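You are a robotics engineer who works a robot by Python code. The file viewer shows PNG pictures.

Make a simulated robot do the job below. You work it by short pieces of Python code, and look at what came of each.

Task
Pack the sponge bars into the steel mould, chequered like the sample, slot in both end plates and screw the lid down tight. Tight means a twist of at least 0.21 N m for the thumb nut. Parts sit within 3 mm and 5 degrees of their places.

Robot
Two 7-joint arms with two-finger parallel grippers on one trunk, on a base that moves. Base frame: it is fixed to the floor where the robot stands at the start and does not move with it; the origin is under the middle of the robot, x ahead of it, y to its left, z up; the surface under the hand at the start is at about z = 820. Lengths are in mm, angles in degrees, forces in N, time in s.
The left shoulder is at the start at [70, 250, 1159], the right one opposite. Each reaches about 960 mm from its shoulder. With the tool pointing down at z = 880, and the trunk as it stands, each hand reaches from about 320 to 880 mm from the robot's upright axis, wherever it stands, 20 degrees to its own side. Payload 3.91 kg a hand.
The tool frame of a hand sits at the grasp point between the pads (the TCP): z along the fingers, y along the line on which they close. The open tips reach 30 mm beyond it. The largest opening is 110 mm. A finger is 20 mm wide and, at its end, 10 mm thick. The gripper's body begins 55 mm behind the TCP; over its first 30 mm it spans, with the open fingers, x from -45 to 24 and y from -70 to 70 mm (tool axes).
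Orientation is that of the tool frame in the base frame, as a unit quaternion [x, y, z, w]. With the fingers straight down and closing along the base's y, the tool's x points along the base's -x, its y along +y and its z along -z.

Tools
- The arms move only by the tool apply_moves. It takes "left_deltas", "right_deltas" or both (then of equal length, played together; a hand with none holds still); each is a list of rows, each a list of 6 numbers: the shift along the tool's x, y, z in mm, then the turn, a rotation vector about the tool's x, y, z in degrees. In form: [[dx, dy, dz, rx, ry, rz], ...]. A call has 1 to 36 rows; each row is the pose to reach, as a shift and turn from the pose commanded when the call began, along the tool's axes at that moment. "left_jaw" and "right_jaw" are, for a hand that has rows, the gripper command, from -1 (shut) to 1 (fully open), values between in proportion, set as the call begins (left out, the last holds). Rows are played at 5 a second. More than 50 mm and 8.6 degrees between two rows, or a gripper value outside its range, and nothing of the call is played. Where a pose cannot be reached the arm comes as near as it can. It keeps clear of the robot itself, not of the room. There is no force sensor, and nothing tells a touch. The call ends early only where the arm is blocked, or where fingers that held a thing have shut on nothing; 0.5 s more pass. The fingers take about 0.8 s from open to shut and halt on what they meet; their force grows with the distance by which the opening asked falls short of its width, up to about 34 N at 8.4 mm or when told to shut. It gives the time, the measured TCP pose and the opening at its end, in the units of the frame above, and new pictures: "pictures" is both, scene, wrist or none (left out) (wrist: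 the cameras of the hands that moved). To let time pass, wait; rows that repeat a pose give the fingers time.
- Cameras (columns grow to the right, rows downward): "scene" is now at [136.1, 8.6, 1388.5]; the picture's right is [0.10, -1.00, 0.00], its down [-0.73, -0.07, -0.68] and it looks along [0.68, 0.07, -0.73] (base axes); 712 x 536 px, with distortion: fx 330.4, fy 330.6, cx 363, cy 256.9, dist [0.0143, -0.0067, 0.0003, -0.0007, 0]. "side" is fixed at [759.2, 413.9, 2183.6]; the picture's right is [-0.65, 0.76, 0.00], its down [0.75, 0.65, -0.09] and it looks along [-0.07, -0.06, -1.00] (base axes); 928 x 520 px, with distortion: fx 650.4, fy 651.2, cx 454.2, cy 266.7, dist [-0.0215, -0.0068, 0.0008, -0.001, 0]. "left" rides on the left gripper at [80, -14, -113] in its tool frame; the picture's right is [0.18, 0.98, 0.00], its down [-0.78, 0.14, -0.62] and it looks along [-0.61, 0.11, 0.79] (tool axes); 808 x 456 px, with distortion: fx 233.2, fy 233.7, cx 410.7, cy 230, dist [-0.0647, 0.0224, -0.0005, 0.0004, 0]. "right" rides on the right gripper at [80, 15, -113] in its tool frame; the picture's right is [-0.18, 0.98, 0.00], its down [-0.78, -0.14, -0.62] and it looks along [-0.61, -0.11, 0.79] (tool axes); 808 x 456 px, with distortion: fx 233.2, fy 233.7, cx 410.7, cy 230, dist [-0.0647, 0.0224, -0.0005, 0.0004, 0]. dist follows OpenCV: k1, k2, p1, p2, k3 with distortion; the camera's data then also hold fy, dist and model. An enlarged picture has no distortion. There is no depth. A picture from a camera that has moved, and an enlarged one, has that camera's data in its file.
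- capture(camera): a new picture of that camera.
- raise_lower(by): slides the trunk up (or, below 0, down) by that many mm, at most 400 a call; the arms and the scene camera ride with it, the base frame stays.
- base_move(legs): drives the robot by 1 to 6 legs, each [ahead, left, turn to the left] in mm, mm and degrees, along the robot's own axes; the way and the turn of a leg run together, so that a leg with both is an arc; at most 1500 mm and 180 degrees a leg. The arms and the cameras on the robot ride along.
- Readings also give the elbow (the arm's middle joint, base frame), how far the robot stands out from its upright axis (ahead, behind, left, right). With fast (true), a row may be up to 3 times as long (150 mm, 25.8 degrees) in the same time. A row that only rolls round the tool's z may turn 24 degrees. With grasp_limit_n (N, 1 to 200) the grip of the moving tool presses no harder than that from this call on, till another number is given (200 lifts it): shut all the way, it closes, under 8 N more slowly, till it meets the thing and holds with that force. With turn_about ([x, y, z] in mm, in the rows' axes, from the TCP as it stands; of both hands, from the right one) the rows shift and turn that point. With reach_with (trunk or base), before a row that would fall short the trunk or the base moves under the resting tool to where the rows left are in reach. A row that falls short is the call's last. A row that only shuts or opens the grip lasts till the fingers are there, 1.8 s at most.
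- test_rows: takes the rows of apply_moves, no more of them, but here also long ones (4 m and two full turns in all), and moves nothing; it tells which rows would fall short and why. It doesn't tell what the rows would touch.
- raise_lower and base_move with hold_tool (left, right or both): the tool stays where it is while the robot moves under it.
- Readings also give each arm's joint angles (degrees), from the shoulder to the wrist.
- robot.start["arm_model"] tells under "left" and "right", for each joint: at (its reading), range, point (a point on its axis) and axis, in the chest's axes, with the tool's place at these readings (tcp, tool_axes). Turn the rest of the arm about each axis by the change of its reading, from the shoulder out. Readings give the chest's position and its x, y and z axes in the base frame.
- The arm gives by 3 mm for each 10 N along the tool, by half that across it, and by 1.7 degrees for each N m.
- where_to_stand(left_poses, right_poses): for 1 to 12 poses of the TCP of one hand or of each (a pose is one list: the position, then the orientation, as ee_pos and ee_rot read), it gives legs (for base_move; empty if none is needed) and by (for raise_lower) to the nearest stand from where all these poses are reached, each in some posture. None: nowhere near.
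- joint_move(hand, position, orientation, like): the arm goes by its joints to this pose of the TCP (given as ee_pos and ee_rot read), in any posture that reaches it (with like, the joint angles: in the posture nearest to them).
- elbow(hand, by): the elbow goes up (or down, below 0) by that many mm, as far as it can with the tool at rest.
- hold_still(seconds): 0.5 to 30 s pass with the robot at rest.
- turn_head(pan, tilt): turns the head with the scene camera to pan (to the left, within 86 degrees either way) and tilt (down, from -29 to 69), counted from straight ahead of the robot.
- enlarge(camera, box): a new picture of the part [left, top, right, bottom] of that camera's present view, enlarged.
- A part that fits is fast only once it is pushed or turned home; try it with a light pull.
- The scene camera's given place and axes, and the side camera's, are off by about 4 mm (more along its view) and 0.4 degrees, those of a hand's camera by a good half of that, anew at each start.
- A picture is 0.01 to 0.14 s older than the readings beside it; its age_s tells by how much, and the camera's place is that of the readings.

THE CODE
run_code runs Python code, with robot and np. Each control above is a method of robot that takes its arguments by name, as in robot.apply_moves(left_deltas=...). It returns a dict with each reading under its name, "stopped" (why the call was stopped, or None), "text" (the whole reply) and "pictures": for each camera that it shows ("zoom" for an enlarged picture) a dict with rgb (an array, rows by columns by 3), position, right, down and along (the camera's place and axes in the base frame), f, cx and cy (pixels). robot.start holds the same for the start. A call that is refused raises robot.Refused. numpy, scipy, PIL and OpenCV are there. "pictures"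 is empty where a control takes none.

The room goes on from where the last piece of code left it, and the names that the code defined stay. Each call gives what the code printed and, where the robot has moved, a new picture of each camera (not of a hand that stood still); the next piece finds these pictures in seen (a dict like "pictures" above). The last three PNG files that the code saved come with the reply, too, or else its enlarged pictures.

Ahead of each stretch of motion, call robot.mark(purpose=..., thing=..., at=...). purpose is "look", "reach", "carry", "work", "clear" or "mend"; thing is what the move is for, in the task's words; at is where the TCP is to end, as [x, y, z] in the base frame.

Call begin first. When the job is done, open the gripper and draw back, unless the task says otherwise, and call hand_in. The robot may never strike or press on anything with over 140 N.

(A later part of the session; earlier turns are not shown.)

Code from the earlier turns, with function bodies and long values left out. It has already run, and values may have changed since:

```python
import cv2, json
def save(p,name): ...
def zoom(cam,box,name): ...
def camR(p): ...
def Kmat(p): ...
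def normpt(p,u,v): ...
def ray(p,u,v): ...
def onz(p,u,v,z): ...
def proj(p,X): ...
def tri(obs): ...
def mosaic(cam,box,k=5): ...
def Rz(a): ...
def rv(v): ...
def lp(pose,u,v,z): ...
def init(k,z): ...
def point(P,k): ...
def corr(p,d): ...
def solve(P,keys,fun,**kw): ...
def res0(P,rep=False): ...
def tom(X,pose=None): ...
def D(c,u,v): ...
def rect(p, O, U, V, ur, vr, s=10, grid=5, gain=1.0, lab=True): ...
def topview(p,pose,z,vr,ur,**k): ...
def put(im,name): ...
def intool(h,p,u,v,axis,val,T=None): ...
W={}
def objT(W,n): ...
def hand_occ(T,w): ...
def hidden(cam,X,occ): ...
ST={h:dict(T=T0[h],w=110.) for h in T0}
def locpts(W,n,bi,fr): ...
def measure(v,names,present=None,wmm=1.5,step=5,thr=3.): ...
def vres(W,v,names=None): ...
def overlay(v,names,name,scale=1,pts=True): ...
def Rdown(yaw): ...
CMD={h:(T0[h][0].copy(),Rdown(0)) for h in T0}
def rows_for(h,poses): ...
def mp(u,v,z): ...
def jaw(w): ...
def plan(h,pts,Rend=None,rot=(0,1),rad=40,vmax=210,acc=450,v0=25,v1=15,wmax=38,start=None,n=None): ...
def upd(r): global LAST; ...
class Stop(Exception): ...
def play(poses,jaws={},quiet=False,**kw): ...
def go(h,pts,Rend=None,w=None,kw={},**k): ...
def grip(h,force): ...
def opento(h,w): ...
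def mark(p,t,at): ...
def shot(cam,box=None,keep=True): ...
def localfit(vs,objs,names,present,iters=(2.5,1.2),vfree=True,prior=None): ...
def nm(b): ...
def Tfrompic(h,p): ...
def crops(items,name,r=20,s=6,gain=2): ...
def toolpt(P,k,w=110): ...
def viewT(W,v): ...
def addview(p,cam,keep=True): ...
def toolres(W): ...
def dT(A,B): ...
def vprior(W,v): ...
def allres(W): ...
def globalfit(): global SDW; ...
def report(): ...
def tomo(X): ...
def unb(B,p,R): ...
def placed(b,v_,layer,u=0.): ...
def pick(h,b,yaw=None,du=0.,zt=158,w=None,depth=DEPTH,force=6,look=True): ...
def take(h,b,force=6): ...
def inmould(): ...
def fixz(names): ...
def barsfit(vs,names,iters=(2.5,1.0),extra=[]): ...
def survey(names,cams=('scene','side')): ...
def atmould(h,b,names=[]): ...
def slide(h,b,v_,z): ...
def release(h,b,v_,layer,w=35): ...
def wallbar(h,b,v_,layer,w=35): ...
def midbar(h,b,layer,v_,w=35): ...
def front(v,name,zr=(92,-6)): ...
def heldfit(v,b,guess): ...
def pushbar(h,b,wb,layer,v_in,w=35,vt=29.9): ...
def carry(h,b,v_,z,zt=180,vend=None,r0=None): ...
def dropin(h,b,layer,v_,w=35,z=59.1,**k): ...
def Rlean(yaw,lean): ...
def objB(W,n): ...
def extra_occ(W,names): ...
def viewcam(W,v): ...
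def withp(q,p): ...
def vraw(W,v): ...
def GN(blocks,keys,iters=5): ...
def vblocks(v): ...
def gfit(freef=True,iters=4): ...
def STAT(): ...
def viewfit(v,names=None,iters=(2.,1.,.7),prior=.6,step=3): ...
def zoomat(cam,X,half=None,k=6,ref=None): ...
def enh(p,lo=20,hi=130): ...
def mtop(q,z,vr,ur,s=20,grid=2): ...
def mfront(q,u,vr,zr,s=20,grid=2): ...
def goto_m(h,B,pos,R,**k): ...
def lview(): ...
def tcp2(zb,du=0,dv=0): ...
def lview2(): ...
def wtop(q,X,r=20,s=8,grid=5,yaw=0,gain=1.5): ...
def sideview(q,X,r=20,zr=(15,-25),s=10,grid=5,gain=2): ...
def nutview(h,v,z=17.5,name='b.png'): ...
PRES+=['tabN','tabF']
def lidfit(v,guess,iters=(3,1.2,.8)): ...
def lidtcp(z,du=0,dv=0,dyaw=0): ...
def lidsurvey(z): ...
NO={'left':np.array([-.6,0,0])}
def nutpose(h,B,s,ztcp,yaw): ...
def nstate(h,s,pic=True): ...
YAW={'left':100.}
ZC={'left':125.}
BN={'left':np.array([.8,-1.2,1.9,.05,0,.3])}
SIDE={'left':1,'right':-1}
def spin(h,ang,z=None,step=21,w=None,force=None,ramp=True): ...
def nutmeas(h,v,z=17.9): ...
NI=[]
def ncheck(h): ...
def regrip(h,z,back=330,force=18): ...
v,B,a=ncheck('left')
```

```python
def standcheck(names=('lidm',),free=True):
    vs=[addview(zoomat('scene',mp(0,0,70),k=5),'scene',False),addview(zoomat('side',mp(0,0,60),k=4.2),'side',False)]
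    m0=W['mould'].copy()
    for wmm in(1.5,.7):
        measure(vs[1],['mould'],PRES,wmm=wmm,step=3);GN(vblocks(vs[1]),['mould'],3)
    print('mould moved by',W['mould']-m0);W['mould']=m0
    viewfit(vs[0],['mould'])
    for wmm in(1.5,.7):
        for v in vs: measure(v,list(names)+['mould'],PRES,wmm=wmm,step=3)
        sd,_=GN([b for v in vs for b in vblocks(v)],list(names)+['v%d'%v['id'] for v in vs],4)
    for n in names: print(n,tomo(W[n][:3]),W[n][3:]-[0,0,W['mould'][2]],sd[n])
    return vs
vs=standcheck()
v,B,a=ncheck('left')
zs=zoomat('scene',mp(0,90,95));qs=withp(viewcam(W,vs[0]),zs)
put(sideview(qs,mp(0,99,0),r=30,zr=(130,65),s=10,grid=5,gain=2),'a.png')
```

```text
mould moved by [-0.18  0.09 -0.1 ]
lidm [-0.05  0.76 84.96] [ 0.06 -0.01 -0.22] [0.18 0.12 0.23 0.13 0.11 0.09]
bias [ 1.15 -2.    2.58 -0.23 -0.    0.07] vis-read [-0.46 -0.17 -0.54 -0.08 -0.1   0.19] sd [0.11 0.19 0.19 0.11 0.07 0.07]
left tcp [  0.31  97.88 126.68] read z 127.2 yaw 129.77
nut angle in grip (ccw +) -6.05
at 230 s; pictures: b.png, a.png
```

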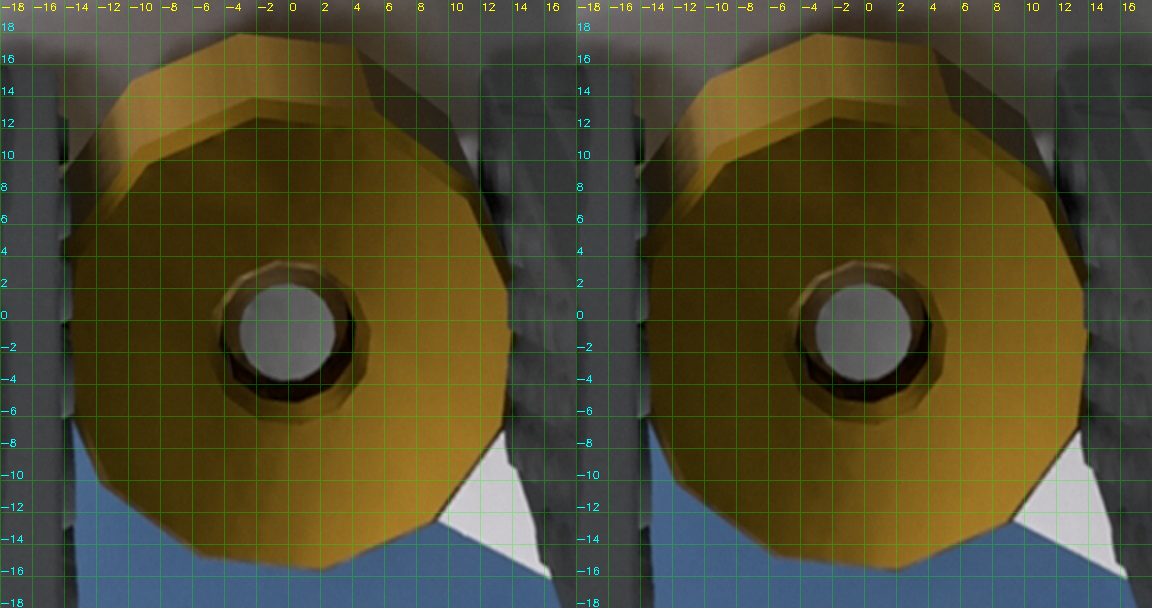

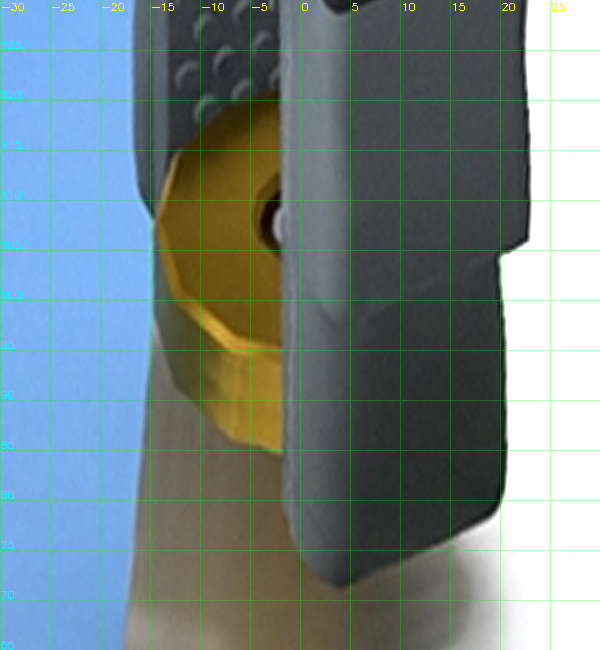

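```python
BN['left']=np.array([.8,-.7,1.8,-.05,.05,.3])
regrip('left',126.0,back=324,force=22)
v,B,a=ncheck('left');print(ST['left']['w'])
spin('left',324,124.6,step=23.6)
v,B,a=ncheck('left');save(zoomat('scene',mp(0,30,95)),'c.png')
```

```text
t=236.5 left n=15 yaw=94 err [ 0.49  0.34  2.52 -0.21  0.4   0.11] w 38.1 j [ 92  34 -92 100  91 -89 160]
bias [ 0.79 -0.37  2.64 -0.26  0.17  0.07] vis-read [ 0.4  -0.71 -0.18  0.09  0.1   0.04] sd [0.15 0.14 0.17 0.13 0.14 0.06]
left tcp [  0.02  99.03 126.84] read z 127.0 yaw 93.77
nut angle in grip (ccw +) 0.63
28.2
t=243.3 left n=15 yaw=-230 err [ 0.81 -0.63  2.82  0.04  0.26  0.25] w 26.9 j [  90   34  -90  100   90  -90 -164]
bias [ 0.41 -0.7   2.75  0.14  0.07  0.31] vis-read [-0.4  -0.07 -0.08  0.1  -0.19  0.06] sd [0.11 0.2  0.19 0.12 0.07 0.07]
left tcp [ -0.24  98.81 125.55] read z 125.6 yaw 130.01
nut angle in grip (ccw +) 7.77
at 246 s; pictures: scene, side, b.png, c.png
```

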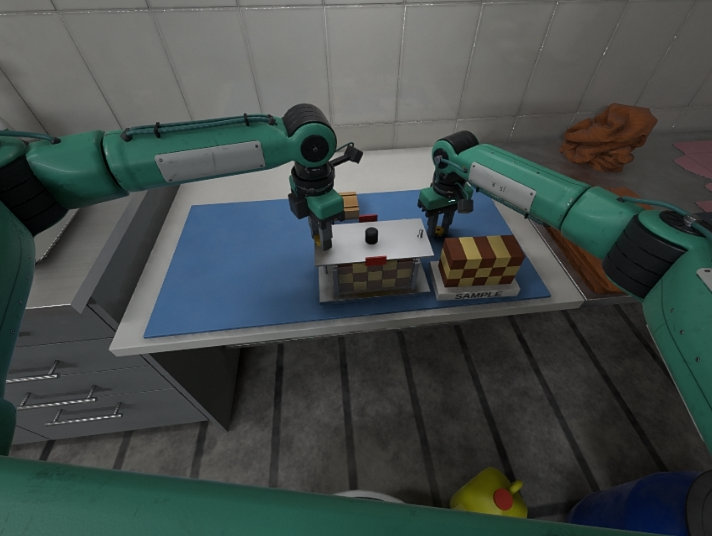

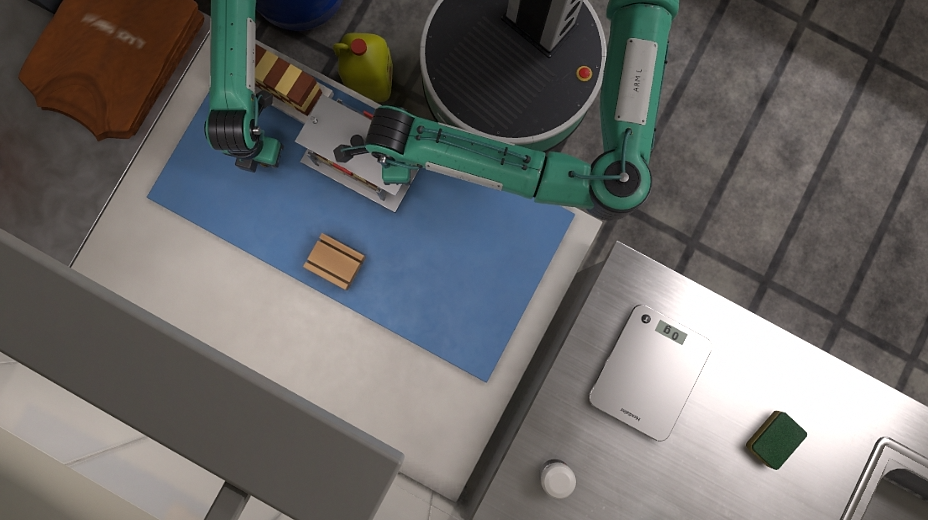

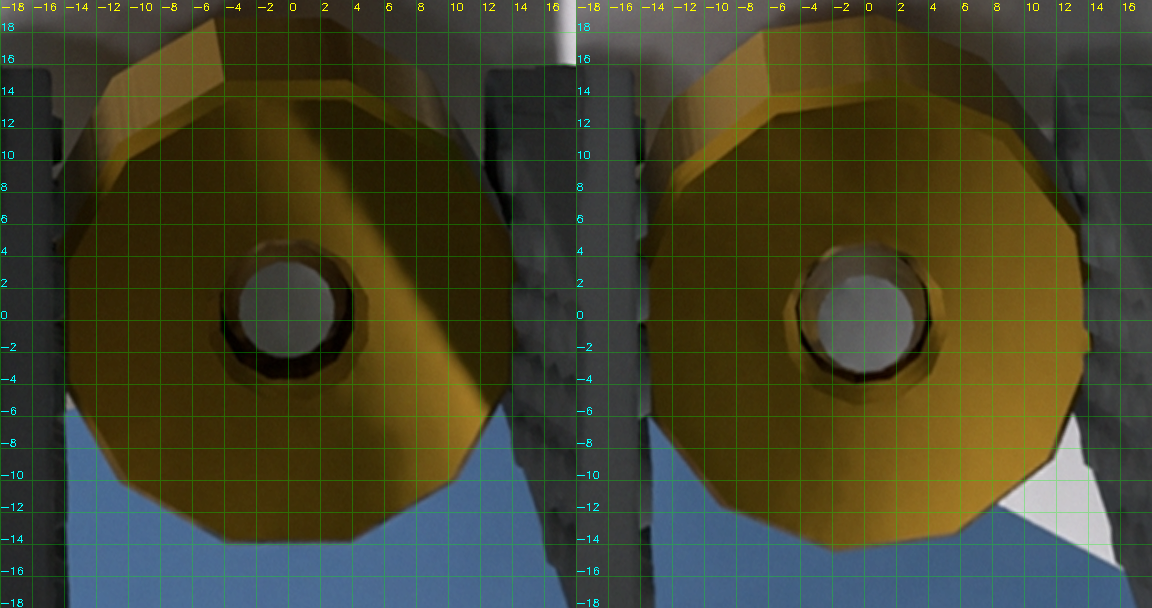

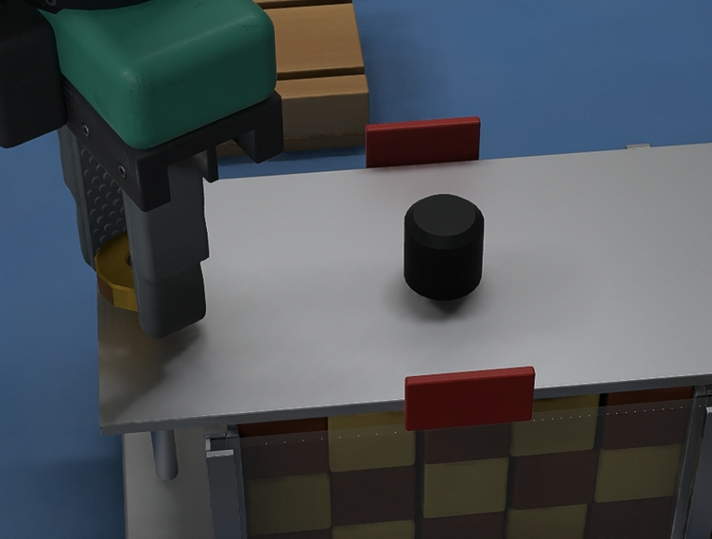

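```python
BN['left']=np.array([.7,-.5,2.2,-.05,.1,.3])
regrip('left',125.0,back=307.8,force=22)
spin('left',307.8,123.6,step=23.6)
v,B,a=ncheck('left');vs=standcheck();save(vs[0]['p'],'c.png')
```

```text
t=253.0 left n=15 yaw=78 err [ 0.57 -0.07  1.52 -0.33  0.29  0.48] w 38.3 j [ 90  35 -90 100  90 -89 144]
t=257.5 left n=15 yaw=-230 err [ 0.81 -0.13  2.52 -0.11  0.2   0.14] w 27.2 j [  90   34  -90  100   90  -90 -164]
bias [ 0.63 -1.23  2.83 -0.   -0.1   0.44] vis-read [-0.18 -1.1   0.31  0.11 -0.3   0.29] sd [0.11 0.16 0.17 0.11 0.07 0.07]
left tcp [ -0.09  98.03 124.23] read z 123.9 yaw 130.14
nut angle in grip (ccw +) -6.3
mould moved by [-0.13  0.14 -0.04]
lidm [-0.15  0.85 85.03] [ 0.04  0.03 -0.2 ] [0.2  0.13 0.26 0.14 0.1  0.1 ]
at 261 s; pictures: scene, side, b.png, c.png
```

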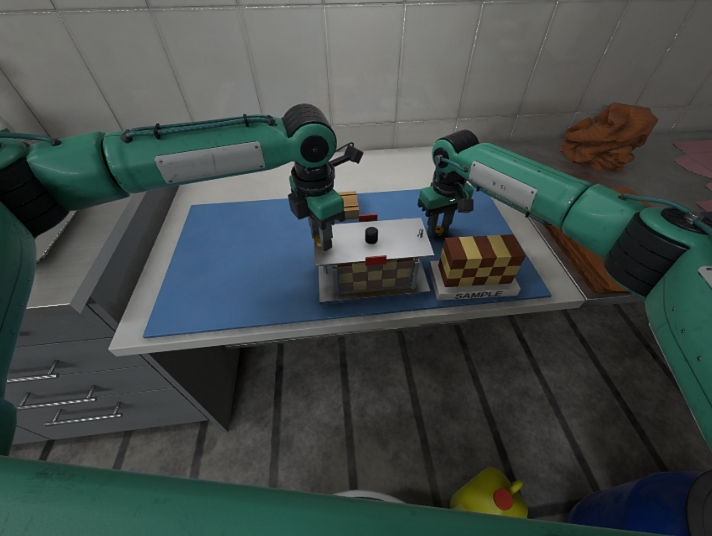

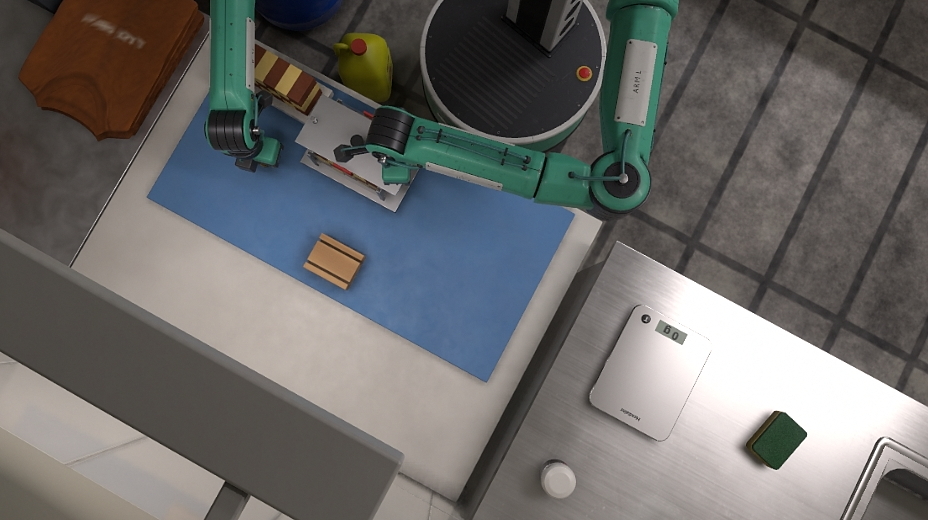

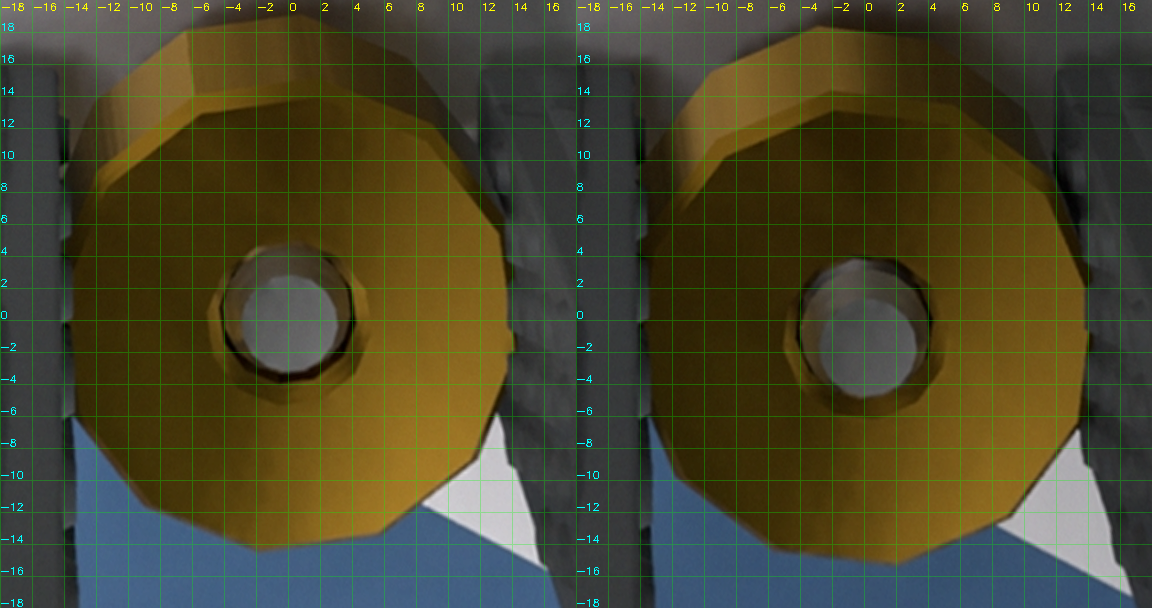

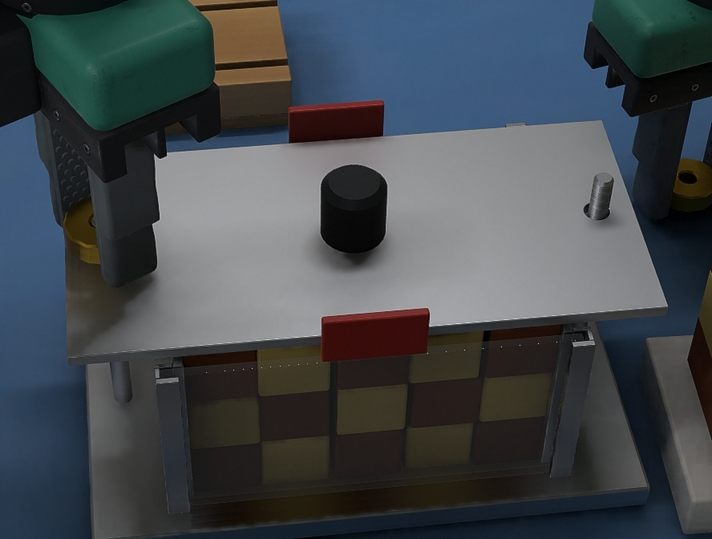

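```python
h='left';ZC[h]=123.8;p,_=nutpose(h,BN[h],1,ZC[h],YAW[h]);play({h:[(p,CMD[h][1])]},{h:jaw(38)},quiet=True)
spin(h,-233.7,step=23.6)
h='right';NO[h]=np.array([-.7,0,0]);BR=np.array([-1.4,-1.4,2.1,.05,.05,0]);YAW[h]=46.;ZC[h]=146.
p,R=nutpose(h,BR,-1,146,YAW[h]);c=CMD[h][0]
PR=plan(h,[[c[0],c[1],1008],[p[0],p[1],1008],p],R,rad=[(70,55),(25,18)],rot=(60,15))
t=robot.test_rows(right_deltas=rows_for(h,PR))['text'];print(t);assert 'every row' in t
mark('carry','thumb nut',mp(0,-99,130));play({h:PR});print([l for l in LAST['text'].split('\n') if 'allow' in l])
v,BR=nstate(h,-1);t,R=viewT(W,v);print('nut',tomo(t+R@[-.7,0,34]));overlay(v,PRES,'a.png',1);a,im=nutmeas(h,v,18.1);put(im,'b.png')
```

```text
t=266.9 left n=11 yaw=4 err [ 0.91  0.06  2.22 -0.3   0.33  0.27] w 38.3 j [ 90  34 -90 100  90 -89  70]
every row is in reach
t=269.7 right n=10 pos [628.1 -64.1 986.5] err [-1.24 -1.64  2.02] [-0.06  0.01 -0.1 ] w 27.1 j [  86   23  -82   88  -94   97 -161]
["right joints allow a turn about the tool's z of: [340.0, -10.0]"]
bias [-1.56 -1.26  2.89 -0.2   0.1  -0.16] vis-read [-0.32  0.38  0.87 -0.15  0.09 -0.06] sd [0.09 0.14 0.24 0.07 0.04 0.02]
right tcp [ -0.71 -99.22 146.79] read z 145.9 yaw 45.84
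nut [ -0.19 -98.97 112.79]
nut angle in grip (ccw +) -9.49
at 270 s; pictures: scene, right, left, side, a.png, b.png
```

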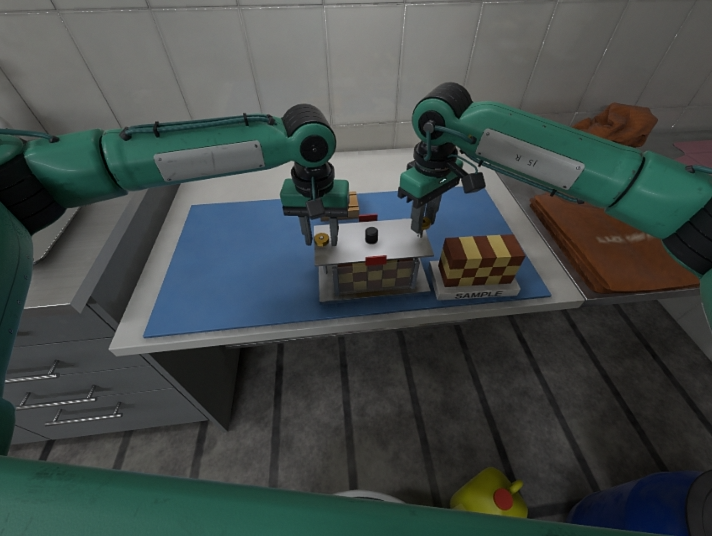

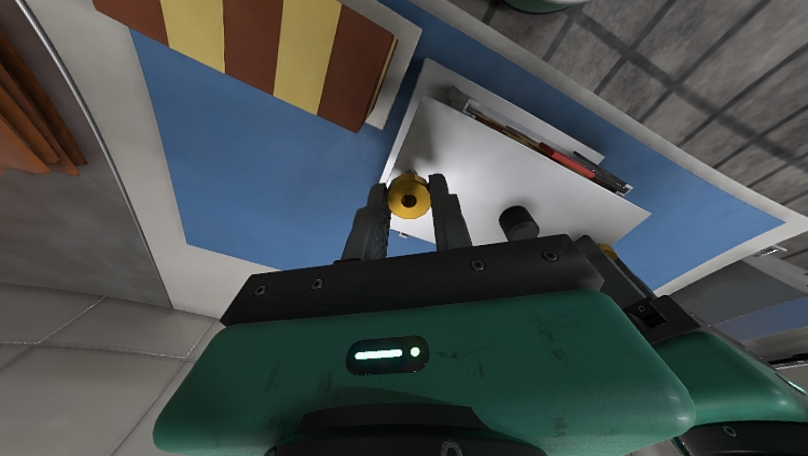

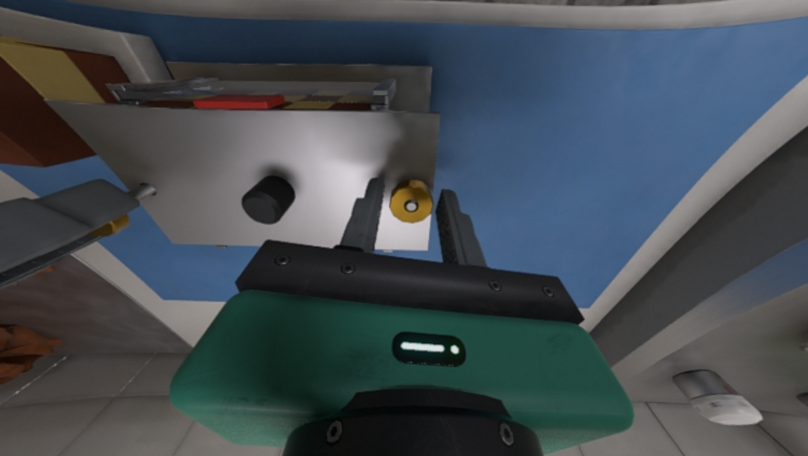

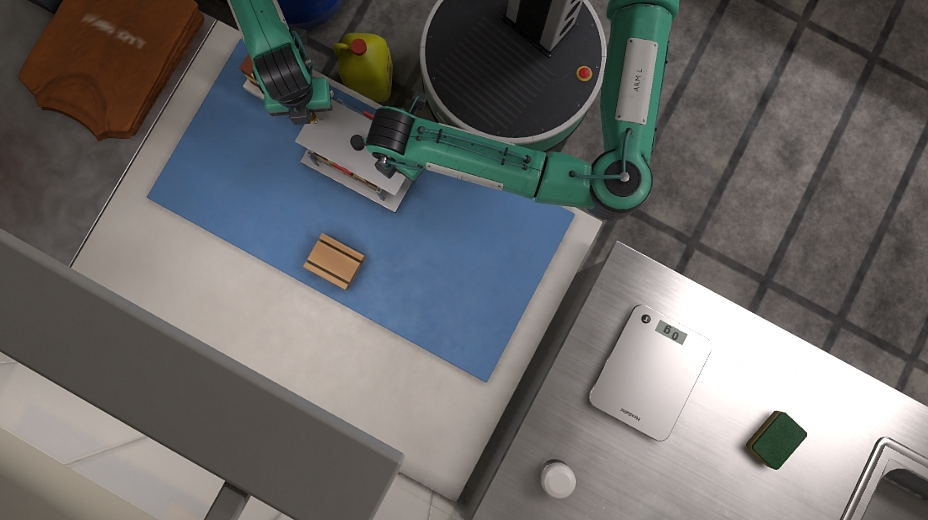

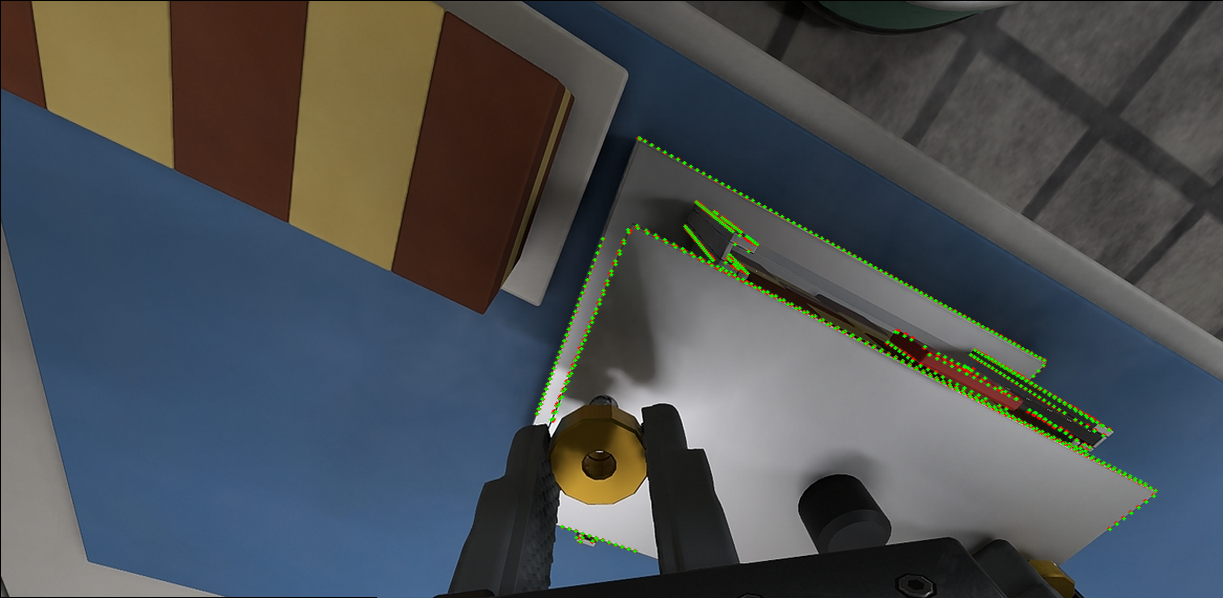

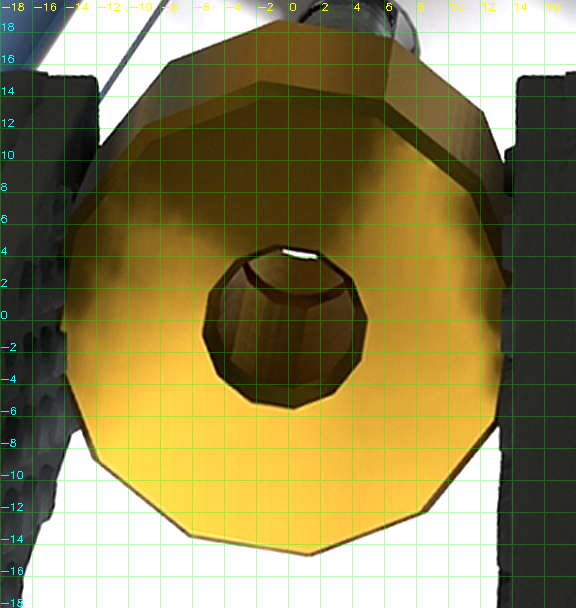

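```python
NO[h]=np.array([-.45,0,0]);BN[h]=BR.copy();BN[h][2]=2.7
play({h:[nutpose(h,BN[h],-1,z,YAW[h]) for z in(143.5,140.5,137.5,134.5,131.5,129,126.8)]});ZC[h]=126.8
v,B,a=ncheck(h)
```

```text
t=271.3 right n=7 pos [628.2 -63.2 967.5] err [-1.48 -0.78  2.82] [0.26 0.17 0.36] w 27.1 j [  85   23  -82   88  -95   95 -162]
bias [-1.05 -0.81  3.6   0.01  0.13  0.17] vis-read [ 0.43 -0.04  0.78 -0.25 -0.04 -0.18] sd [0.08 0.13 0.33 0.07 0.05 0.02]
right tcp [  0.22 -98.92 127.7 ] read z 126.9 yaw 46.33
nut angle in grip (ccw +) -8.97
at 273 s; pictures: scene, right, side, b.png
```

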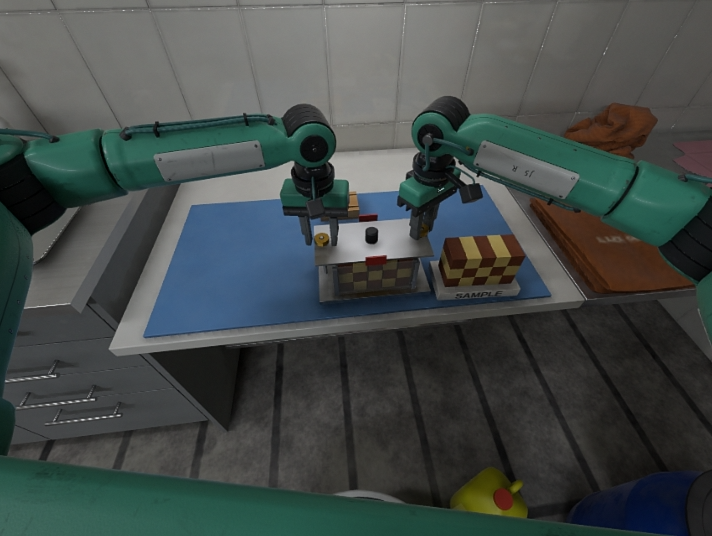

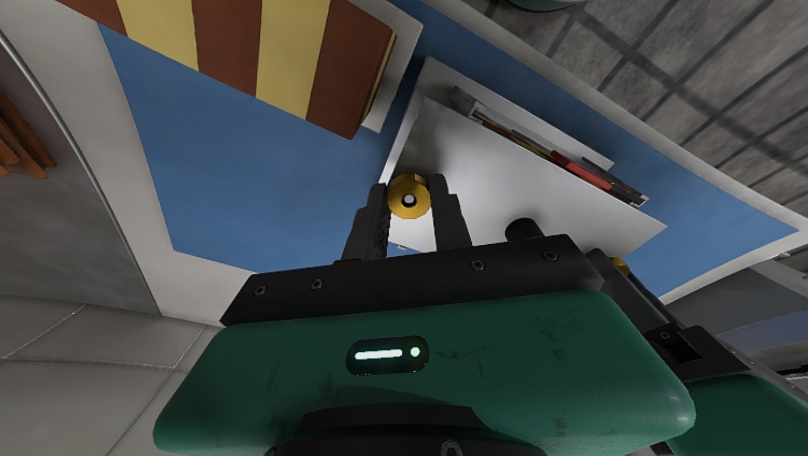

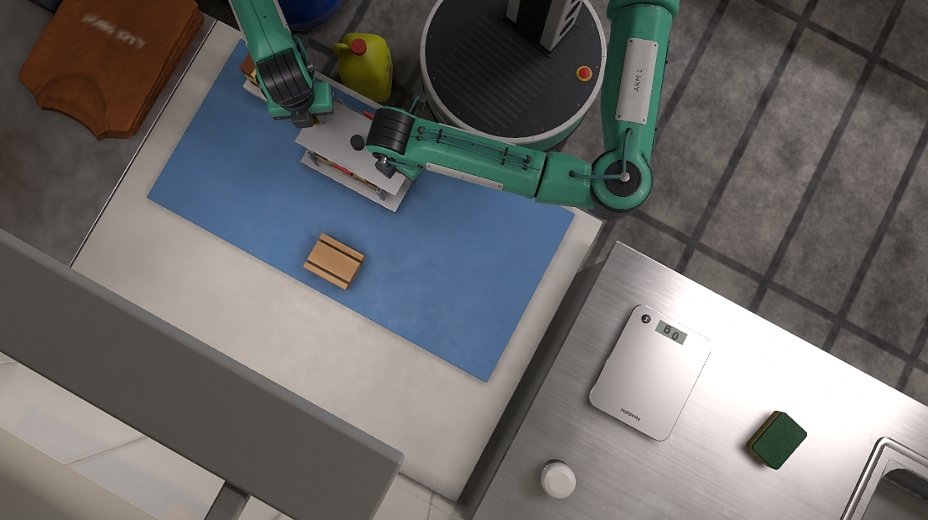

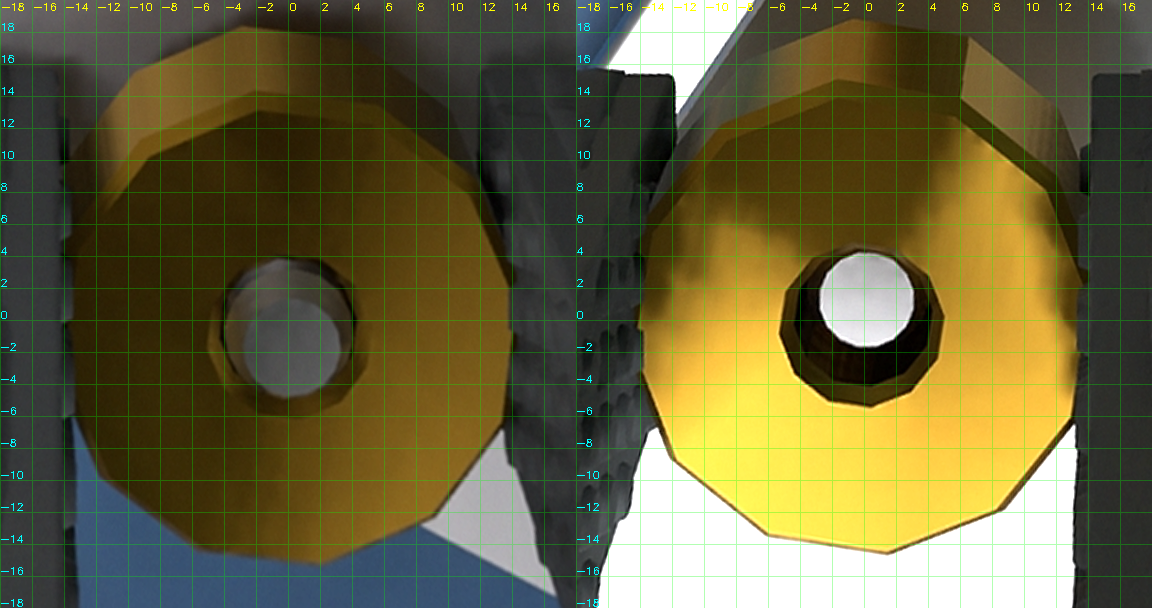

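```python
t=robot.test_rows(right_deltas=[[0,0,2*i/15,0,0,22.*i] for i in range(1,16)])['text'];print(t);assert 'every row' in t
BN[h]=np.array([-1.25,-1.,2.7,-.05,.1,0]);mark('work','thumb nut',mp(0,-99,124))
ZC[h]=125.6;spin(h,330,124.6,step=23.6,force=22)
v,B,a=ncheck(h)
```

```text
every row is in reach
t=279.3 right n=15 yaw=-284 err [-0.17 -0.    3.82 -0.15 -0.15  0.35] w 27.2 j [  77   21  -71   88 -103  103  166]
bias [-0.95 -0.54  4.83 -0.23 -0.01  0.26] vis-read [-0.78 -0.54  1.   -0.08  0.14 -0.09] sd [0.12 0.17 0.38 0.08 0.06 0.05]
right tcp [  0.19 -99.02 126.73] read z 125.7 yaw 76.43
nut angle in grip (ccw +) -8.0
at 281 s; pictures: scene, right, side, b.png
```

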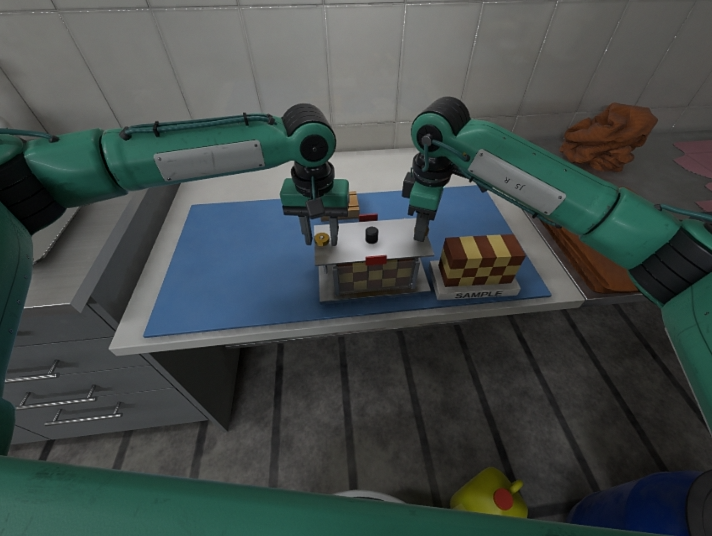

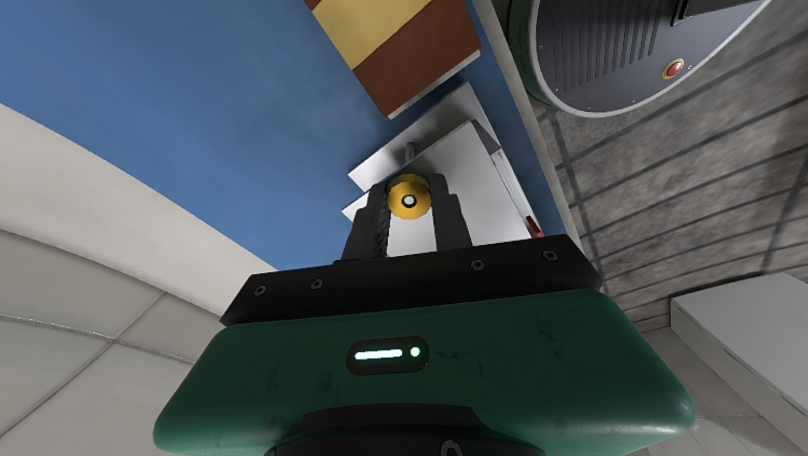

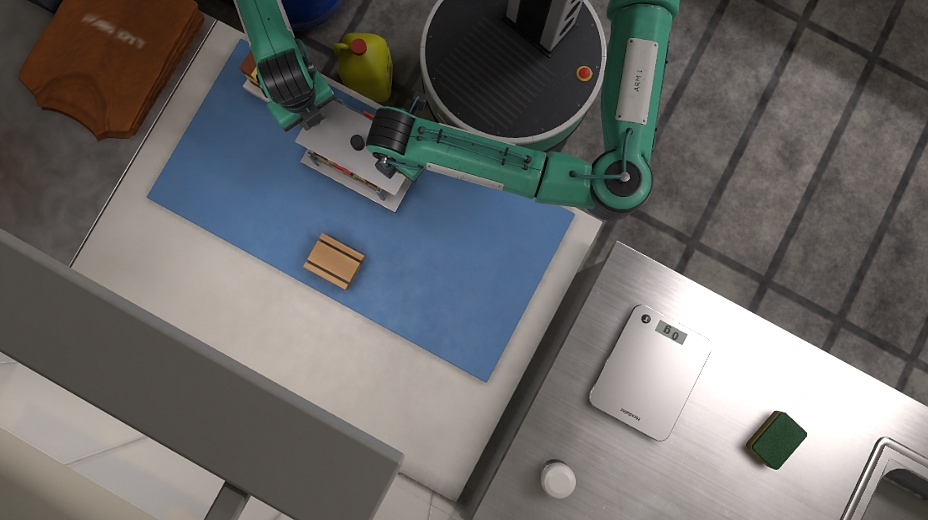

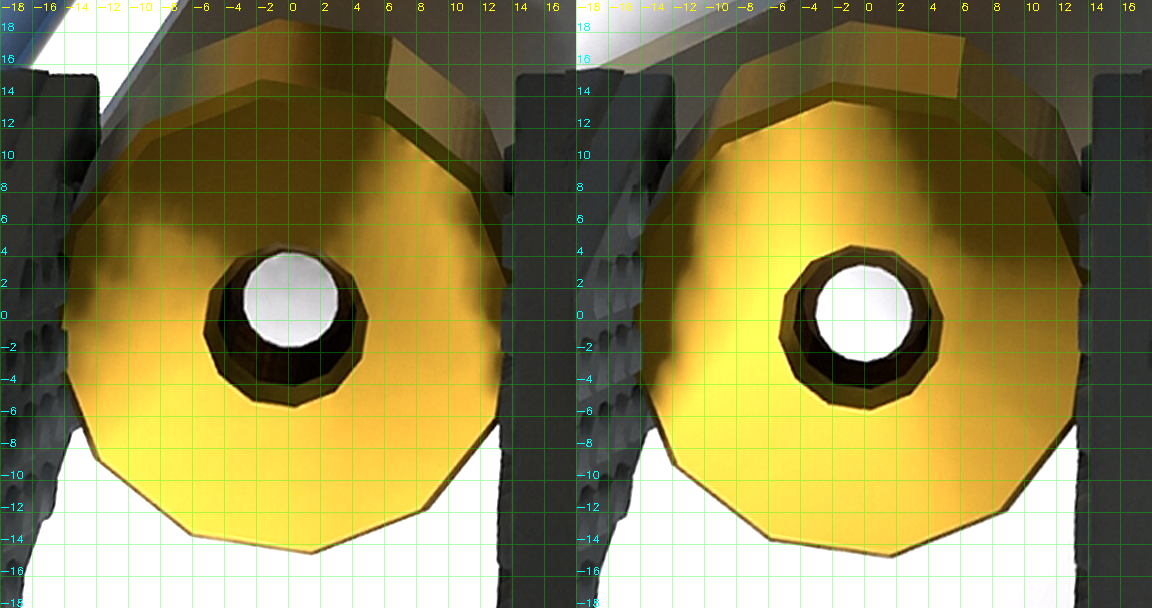

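```python
regrip(h,126.5,330,22);spin(h,330,125.0,step=23.6)
v,B,a=ncheck(h)
regrip(h,125.4,330,22);spin(h,330,123.9,step=23.6)
v,B,a=ncheck(h);vs=standcheck();save(vs[0]['p'],'c.png')
```

```text
t=288.1 right n=15 yaw=46 err [-0.77  0.38  1.82 -0.06  0.04  0.36] w 38.2 j [  86   23  -84   88  -94   94 -162]
t=292.4 right n=15 yaw=-284 err [-1.87 -2.3   2.92  0.17 -0.19 -0.22] w 28.9 j [  78   22  -72   88 -103  102  167]
bias [-1.19 -1.44  3.3   0.01 -0.05 -0.08] vis-read [ 0.68  0.86  0.38 -0.16  0.14  0.14] sd [0.12 0.18 0.4  0.08 0.06 0.06]
right tcp [ -0.24 -99.85 125.6 ] read z 125.2 yaw 76.08
nut angle in grip (ccw +) -6.37
t=298.8 right n=15 yaw=46 err [-1.47 -1.92  2.12  0.01  0.19 -0.  ] w 37.8 j [  86   23  -84   88  -94   94 -162]
t=303.2 right n=15 yaw=-284 err [-0.87 -0.2   2.02 -0.08 -0.24 -0.06] w 29.2 j [  78   22  -72   88 -103  102  167]
bias [-1.09 -0.73  2.86 -0.24 -0.14  0.03] vis-read [-0.22 -0.52  0.83 -0.16  0.11  0.09] sd [0.12 0.17 0.37 0.08 0.06 0.06]
right tcp [  0.01 -99.17 124.06] read z 123.2 yaw 76.19
nut angle in grip (ccw +) -7.02
mould moved by [-0.32 -1.19  0.1 ]
lidm [-0.62  1.02 85.51] [0.52 0.06 0.24] [0.26 0.16 0.3  0.28 0.12 0.25]
at 307 s; pictures: scene, side, b.png, c.png
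```

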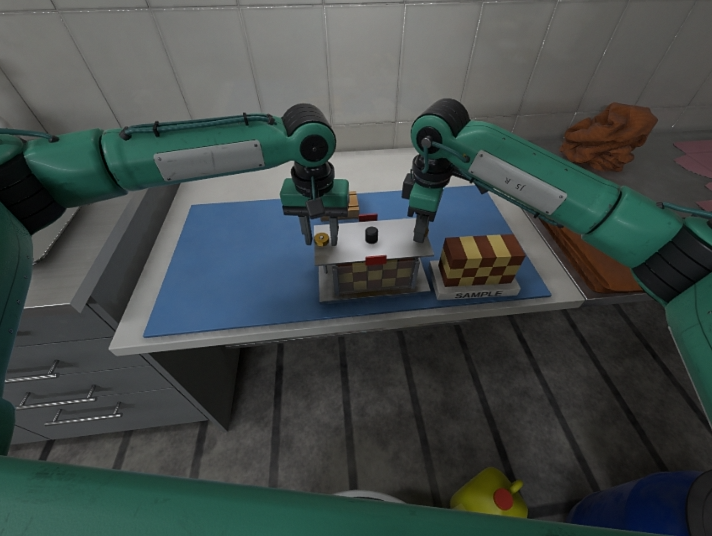

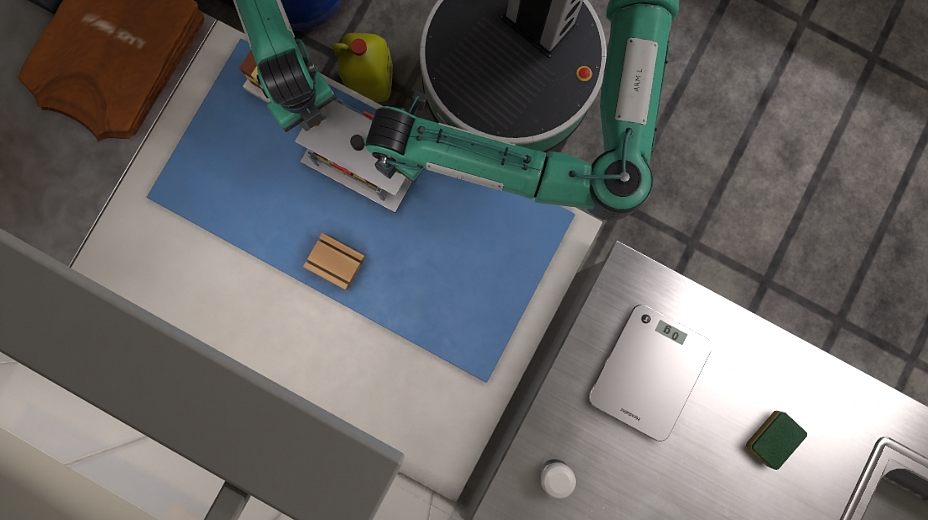

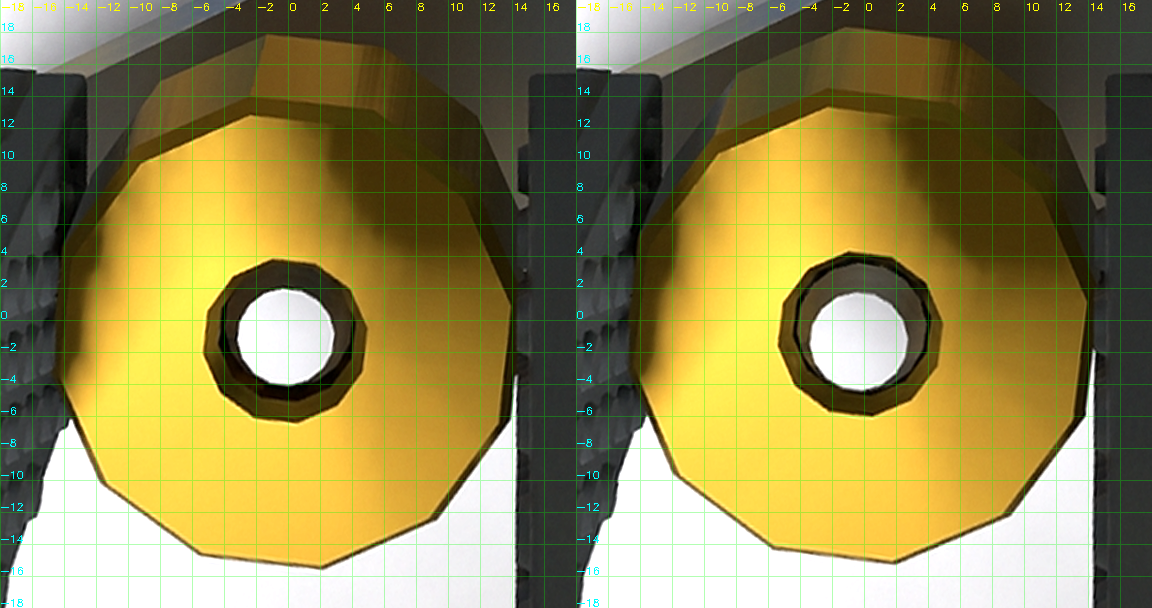

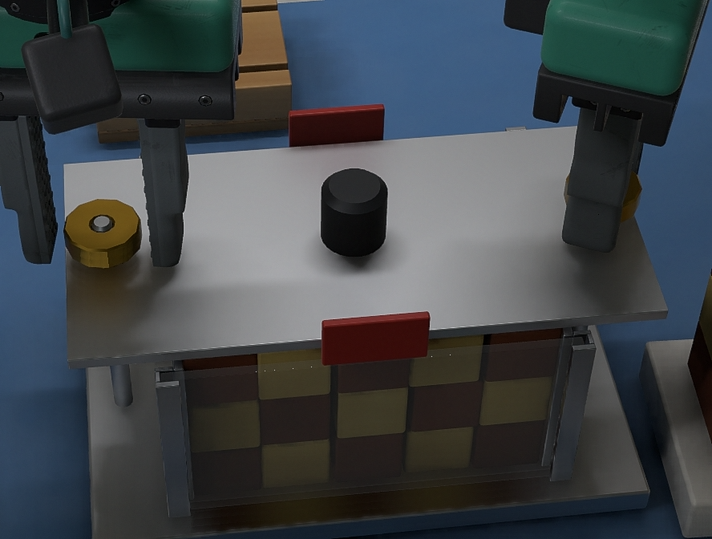

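```python
def nutmeas(h,v,z=17.9):
    p=robot.enlarge(camera=h,box=[340,160,475,236])['pictures']['zoom'];q=withp(viewcam(W,v),p);t,R=viewT(W,v)
    S=16;im=rect(q,t+R@[0,0,z],R[:,1],R[:,0],(-20,20),(20,-20),s=S,grid=0,gain=1.)
    g=cv2.GaussianBlur(np.sqrt(im.astype(np.float32)),(0,0),2.);gx=cv2.Scharr(g,cv2.CV_32F,1,0);gy=cv2.Scharr(g,cv2.CV_32F,0,1)
    yy,xx=np.mgrid[:640,:640];rr=np.hypot(xx-320,yy-320)/S;m=(rr>12.5)&(rr<16.5)&(np.abs(xx-320)<11.5*S)
    mag=np.hypot(gx,gy)[m];an=np.arctan2(-gy,gx)[m];ang=np.degrees(np.angle((mag**2*np.exp(12j*an)).sum()))/12
    th=np.linspace(0,2*np.pi,120,endpoint=False);cs,sn=np.cos(th),np.sin(th)
    def ring(r,c0,span,st,bright=False):
        gr=np.arange(-span,span+1e-6,st);A,B=np.meshgrid(c0[0]+gr,c0[1]+gr);A=A.ravel();B=B.ravel()
        X=(320+S*(A[:,None]+r*cs)).astype(np.float32);Y=(320-S*(B[:,None]+r*sn)).astype(np.float32)
        d=cv2.remap(gx,X,Y,cv2.INTER_LINEAR)*cs[None,:,None]-cv2.remap(gy,X,Y,cv2.INTER_LINEAR)*sn[None,:,None]
        sc_=np.sqrt(np.maximum(-d[...,2],0)).mean(1) if bright else np.sqrt(np.linalg.norm(d,axis=2)).mean(1);i=sc_.argmax();return np.array([A[i],B[i]])
    cs_=ring(3.02,(0,0),3,.1,True);cs_=ring(3.02,cs_,.15,.015,True)
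    ph=(np.degrees(th)-ang+15)%30-15;rh=5.1*np.cos(np.radians(15))/np.cos(np.radians(ph))
    ch=ring(rh,(0,-.5),2,.1);ch=ring(rh,ch,.15,.015)
    cam=R.T@(q['position']-t);pro=(ch[1]-cs_[1])/((cam[0]-ch[1])/(z-cam[2]))
    out=rect(q,t+R@[0,0,z],R[:,1],R[:,0],(-18,18),(20,-18),s=16,grid=2,gain=1.5 if h=='left' else 1.1)
    print('nut angle in grip (ccw +)',round(ang,2),'hole',ch,'stud',cs_,'PROTRUSION',round(pro,2));return ang,out
ncheck(h);ncheck('left')
REF=robot.enlarge(camera='left',box=[0,40,460,298])['pictures']['zoom']
BN[h]=np.array([-1.15,-.9,2.7,-.05,0,0])
regrip(h,124.2,330,22);ncheck(h)
spin(h,150,123.3,step=20);v,B,a=ncheck(h)
```

```text
bias [-0.92 -0.82  2.8  -0.2  -0.11  0.13] vis-read [-0.05 -0.62  0.78 -0.12  0.13  0.19] sd [0.13 0.18 0.39 0.08 0.07 0.06]
right tcp [  0.16 -99.3  124.  ] read z 123.2 yaw 76.29
nut angle in grip (ccw +) -7.06 hole [-0.28 -0.87] stud [-0.37 -1.33] PROTRUSION 0.77
bias [ 1.27 -0.18  1.77 -0.38  0.41  0.11] vis-read [ 0.27 -0.24 -1.06 -0.08  0.2   0.07] sd [0.1  0.12 0.27 0.08 0.05 0.03]
left tcp [  0.33  99.24 123.37] read z 124.4 yaw 3.51
nut angle in grip (ccw +) -0.94 hole [ 0.   -0.65] stud [ 0.13 -1.37] PROTRUSION 1.15
t=318.1 right n=15 yaw=46 err [-0.67 -1.52  2.72  0.1  -0.02 -0.  ] w 37.9 j [  86   23  -85   88  -94   93 -162]
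bias [-1.51 -1.26  3.03 -0.11  0.15  0.05] vis-read [-0.45  0.46  0.31 -0.27  0.02 -0.09] sd [0.08 0.13 0.4  0.07 0.05 0.02]
right tcp [ -0.81 -99.52 124.53] read z 124.2 yaw 46.21
nut angle in grip (ccw +) -6.96 hole [-0.14 -1.33] stud [-0.21 -1.75] PROTRUSION 0.71
t=323.4 right n=9 yaw=-104 err [-0.69  0.02  2.52  0.01 -0.17  0.12] w 27.2 j [ 83  23 -81  88 -97  96 -12]
bias [-0.96 -0.83  2.91  0.09 -0.38 -0.02] vis-read [-0.27 -0.85  0.39  0.08 -0.21 -0.14] sd [0.12 0.17 0.19 0.11 0.08 0.07]
right tcp [  0.4  -98.57 123.51] read z 123.1 yaw -103.86
nut angle in grip (ccw +) -6.82 hole [-0.18 -1.43] stud [-0.27 -2.18] PROTRUSION 1.25
at 325 s; pictures: scene, right, side, b.png
```

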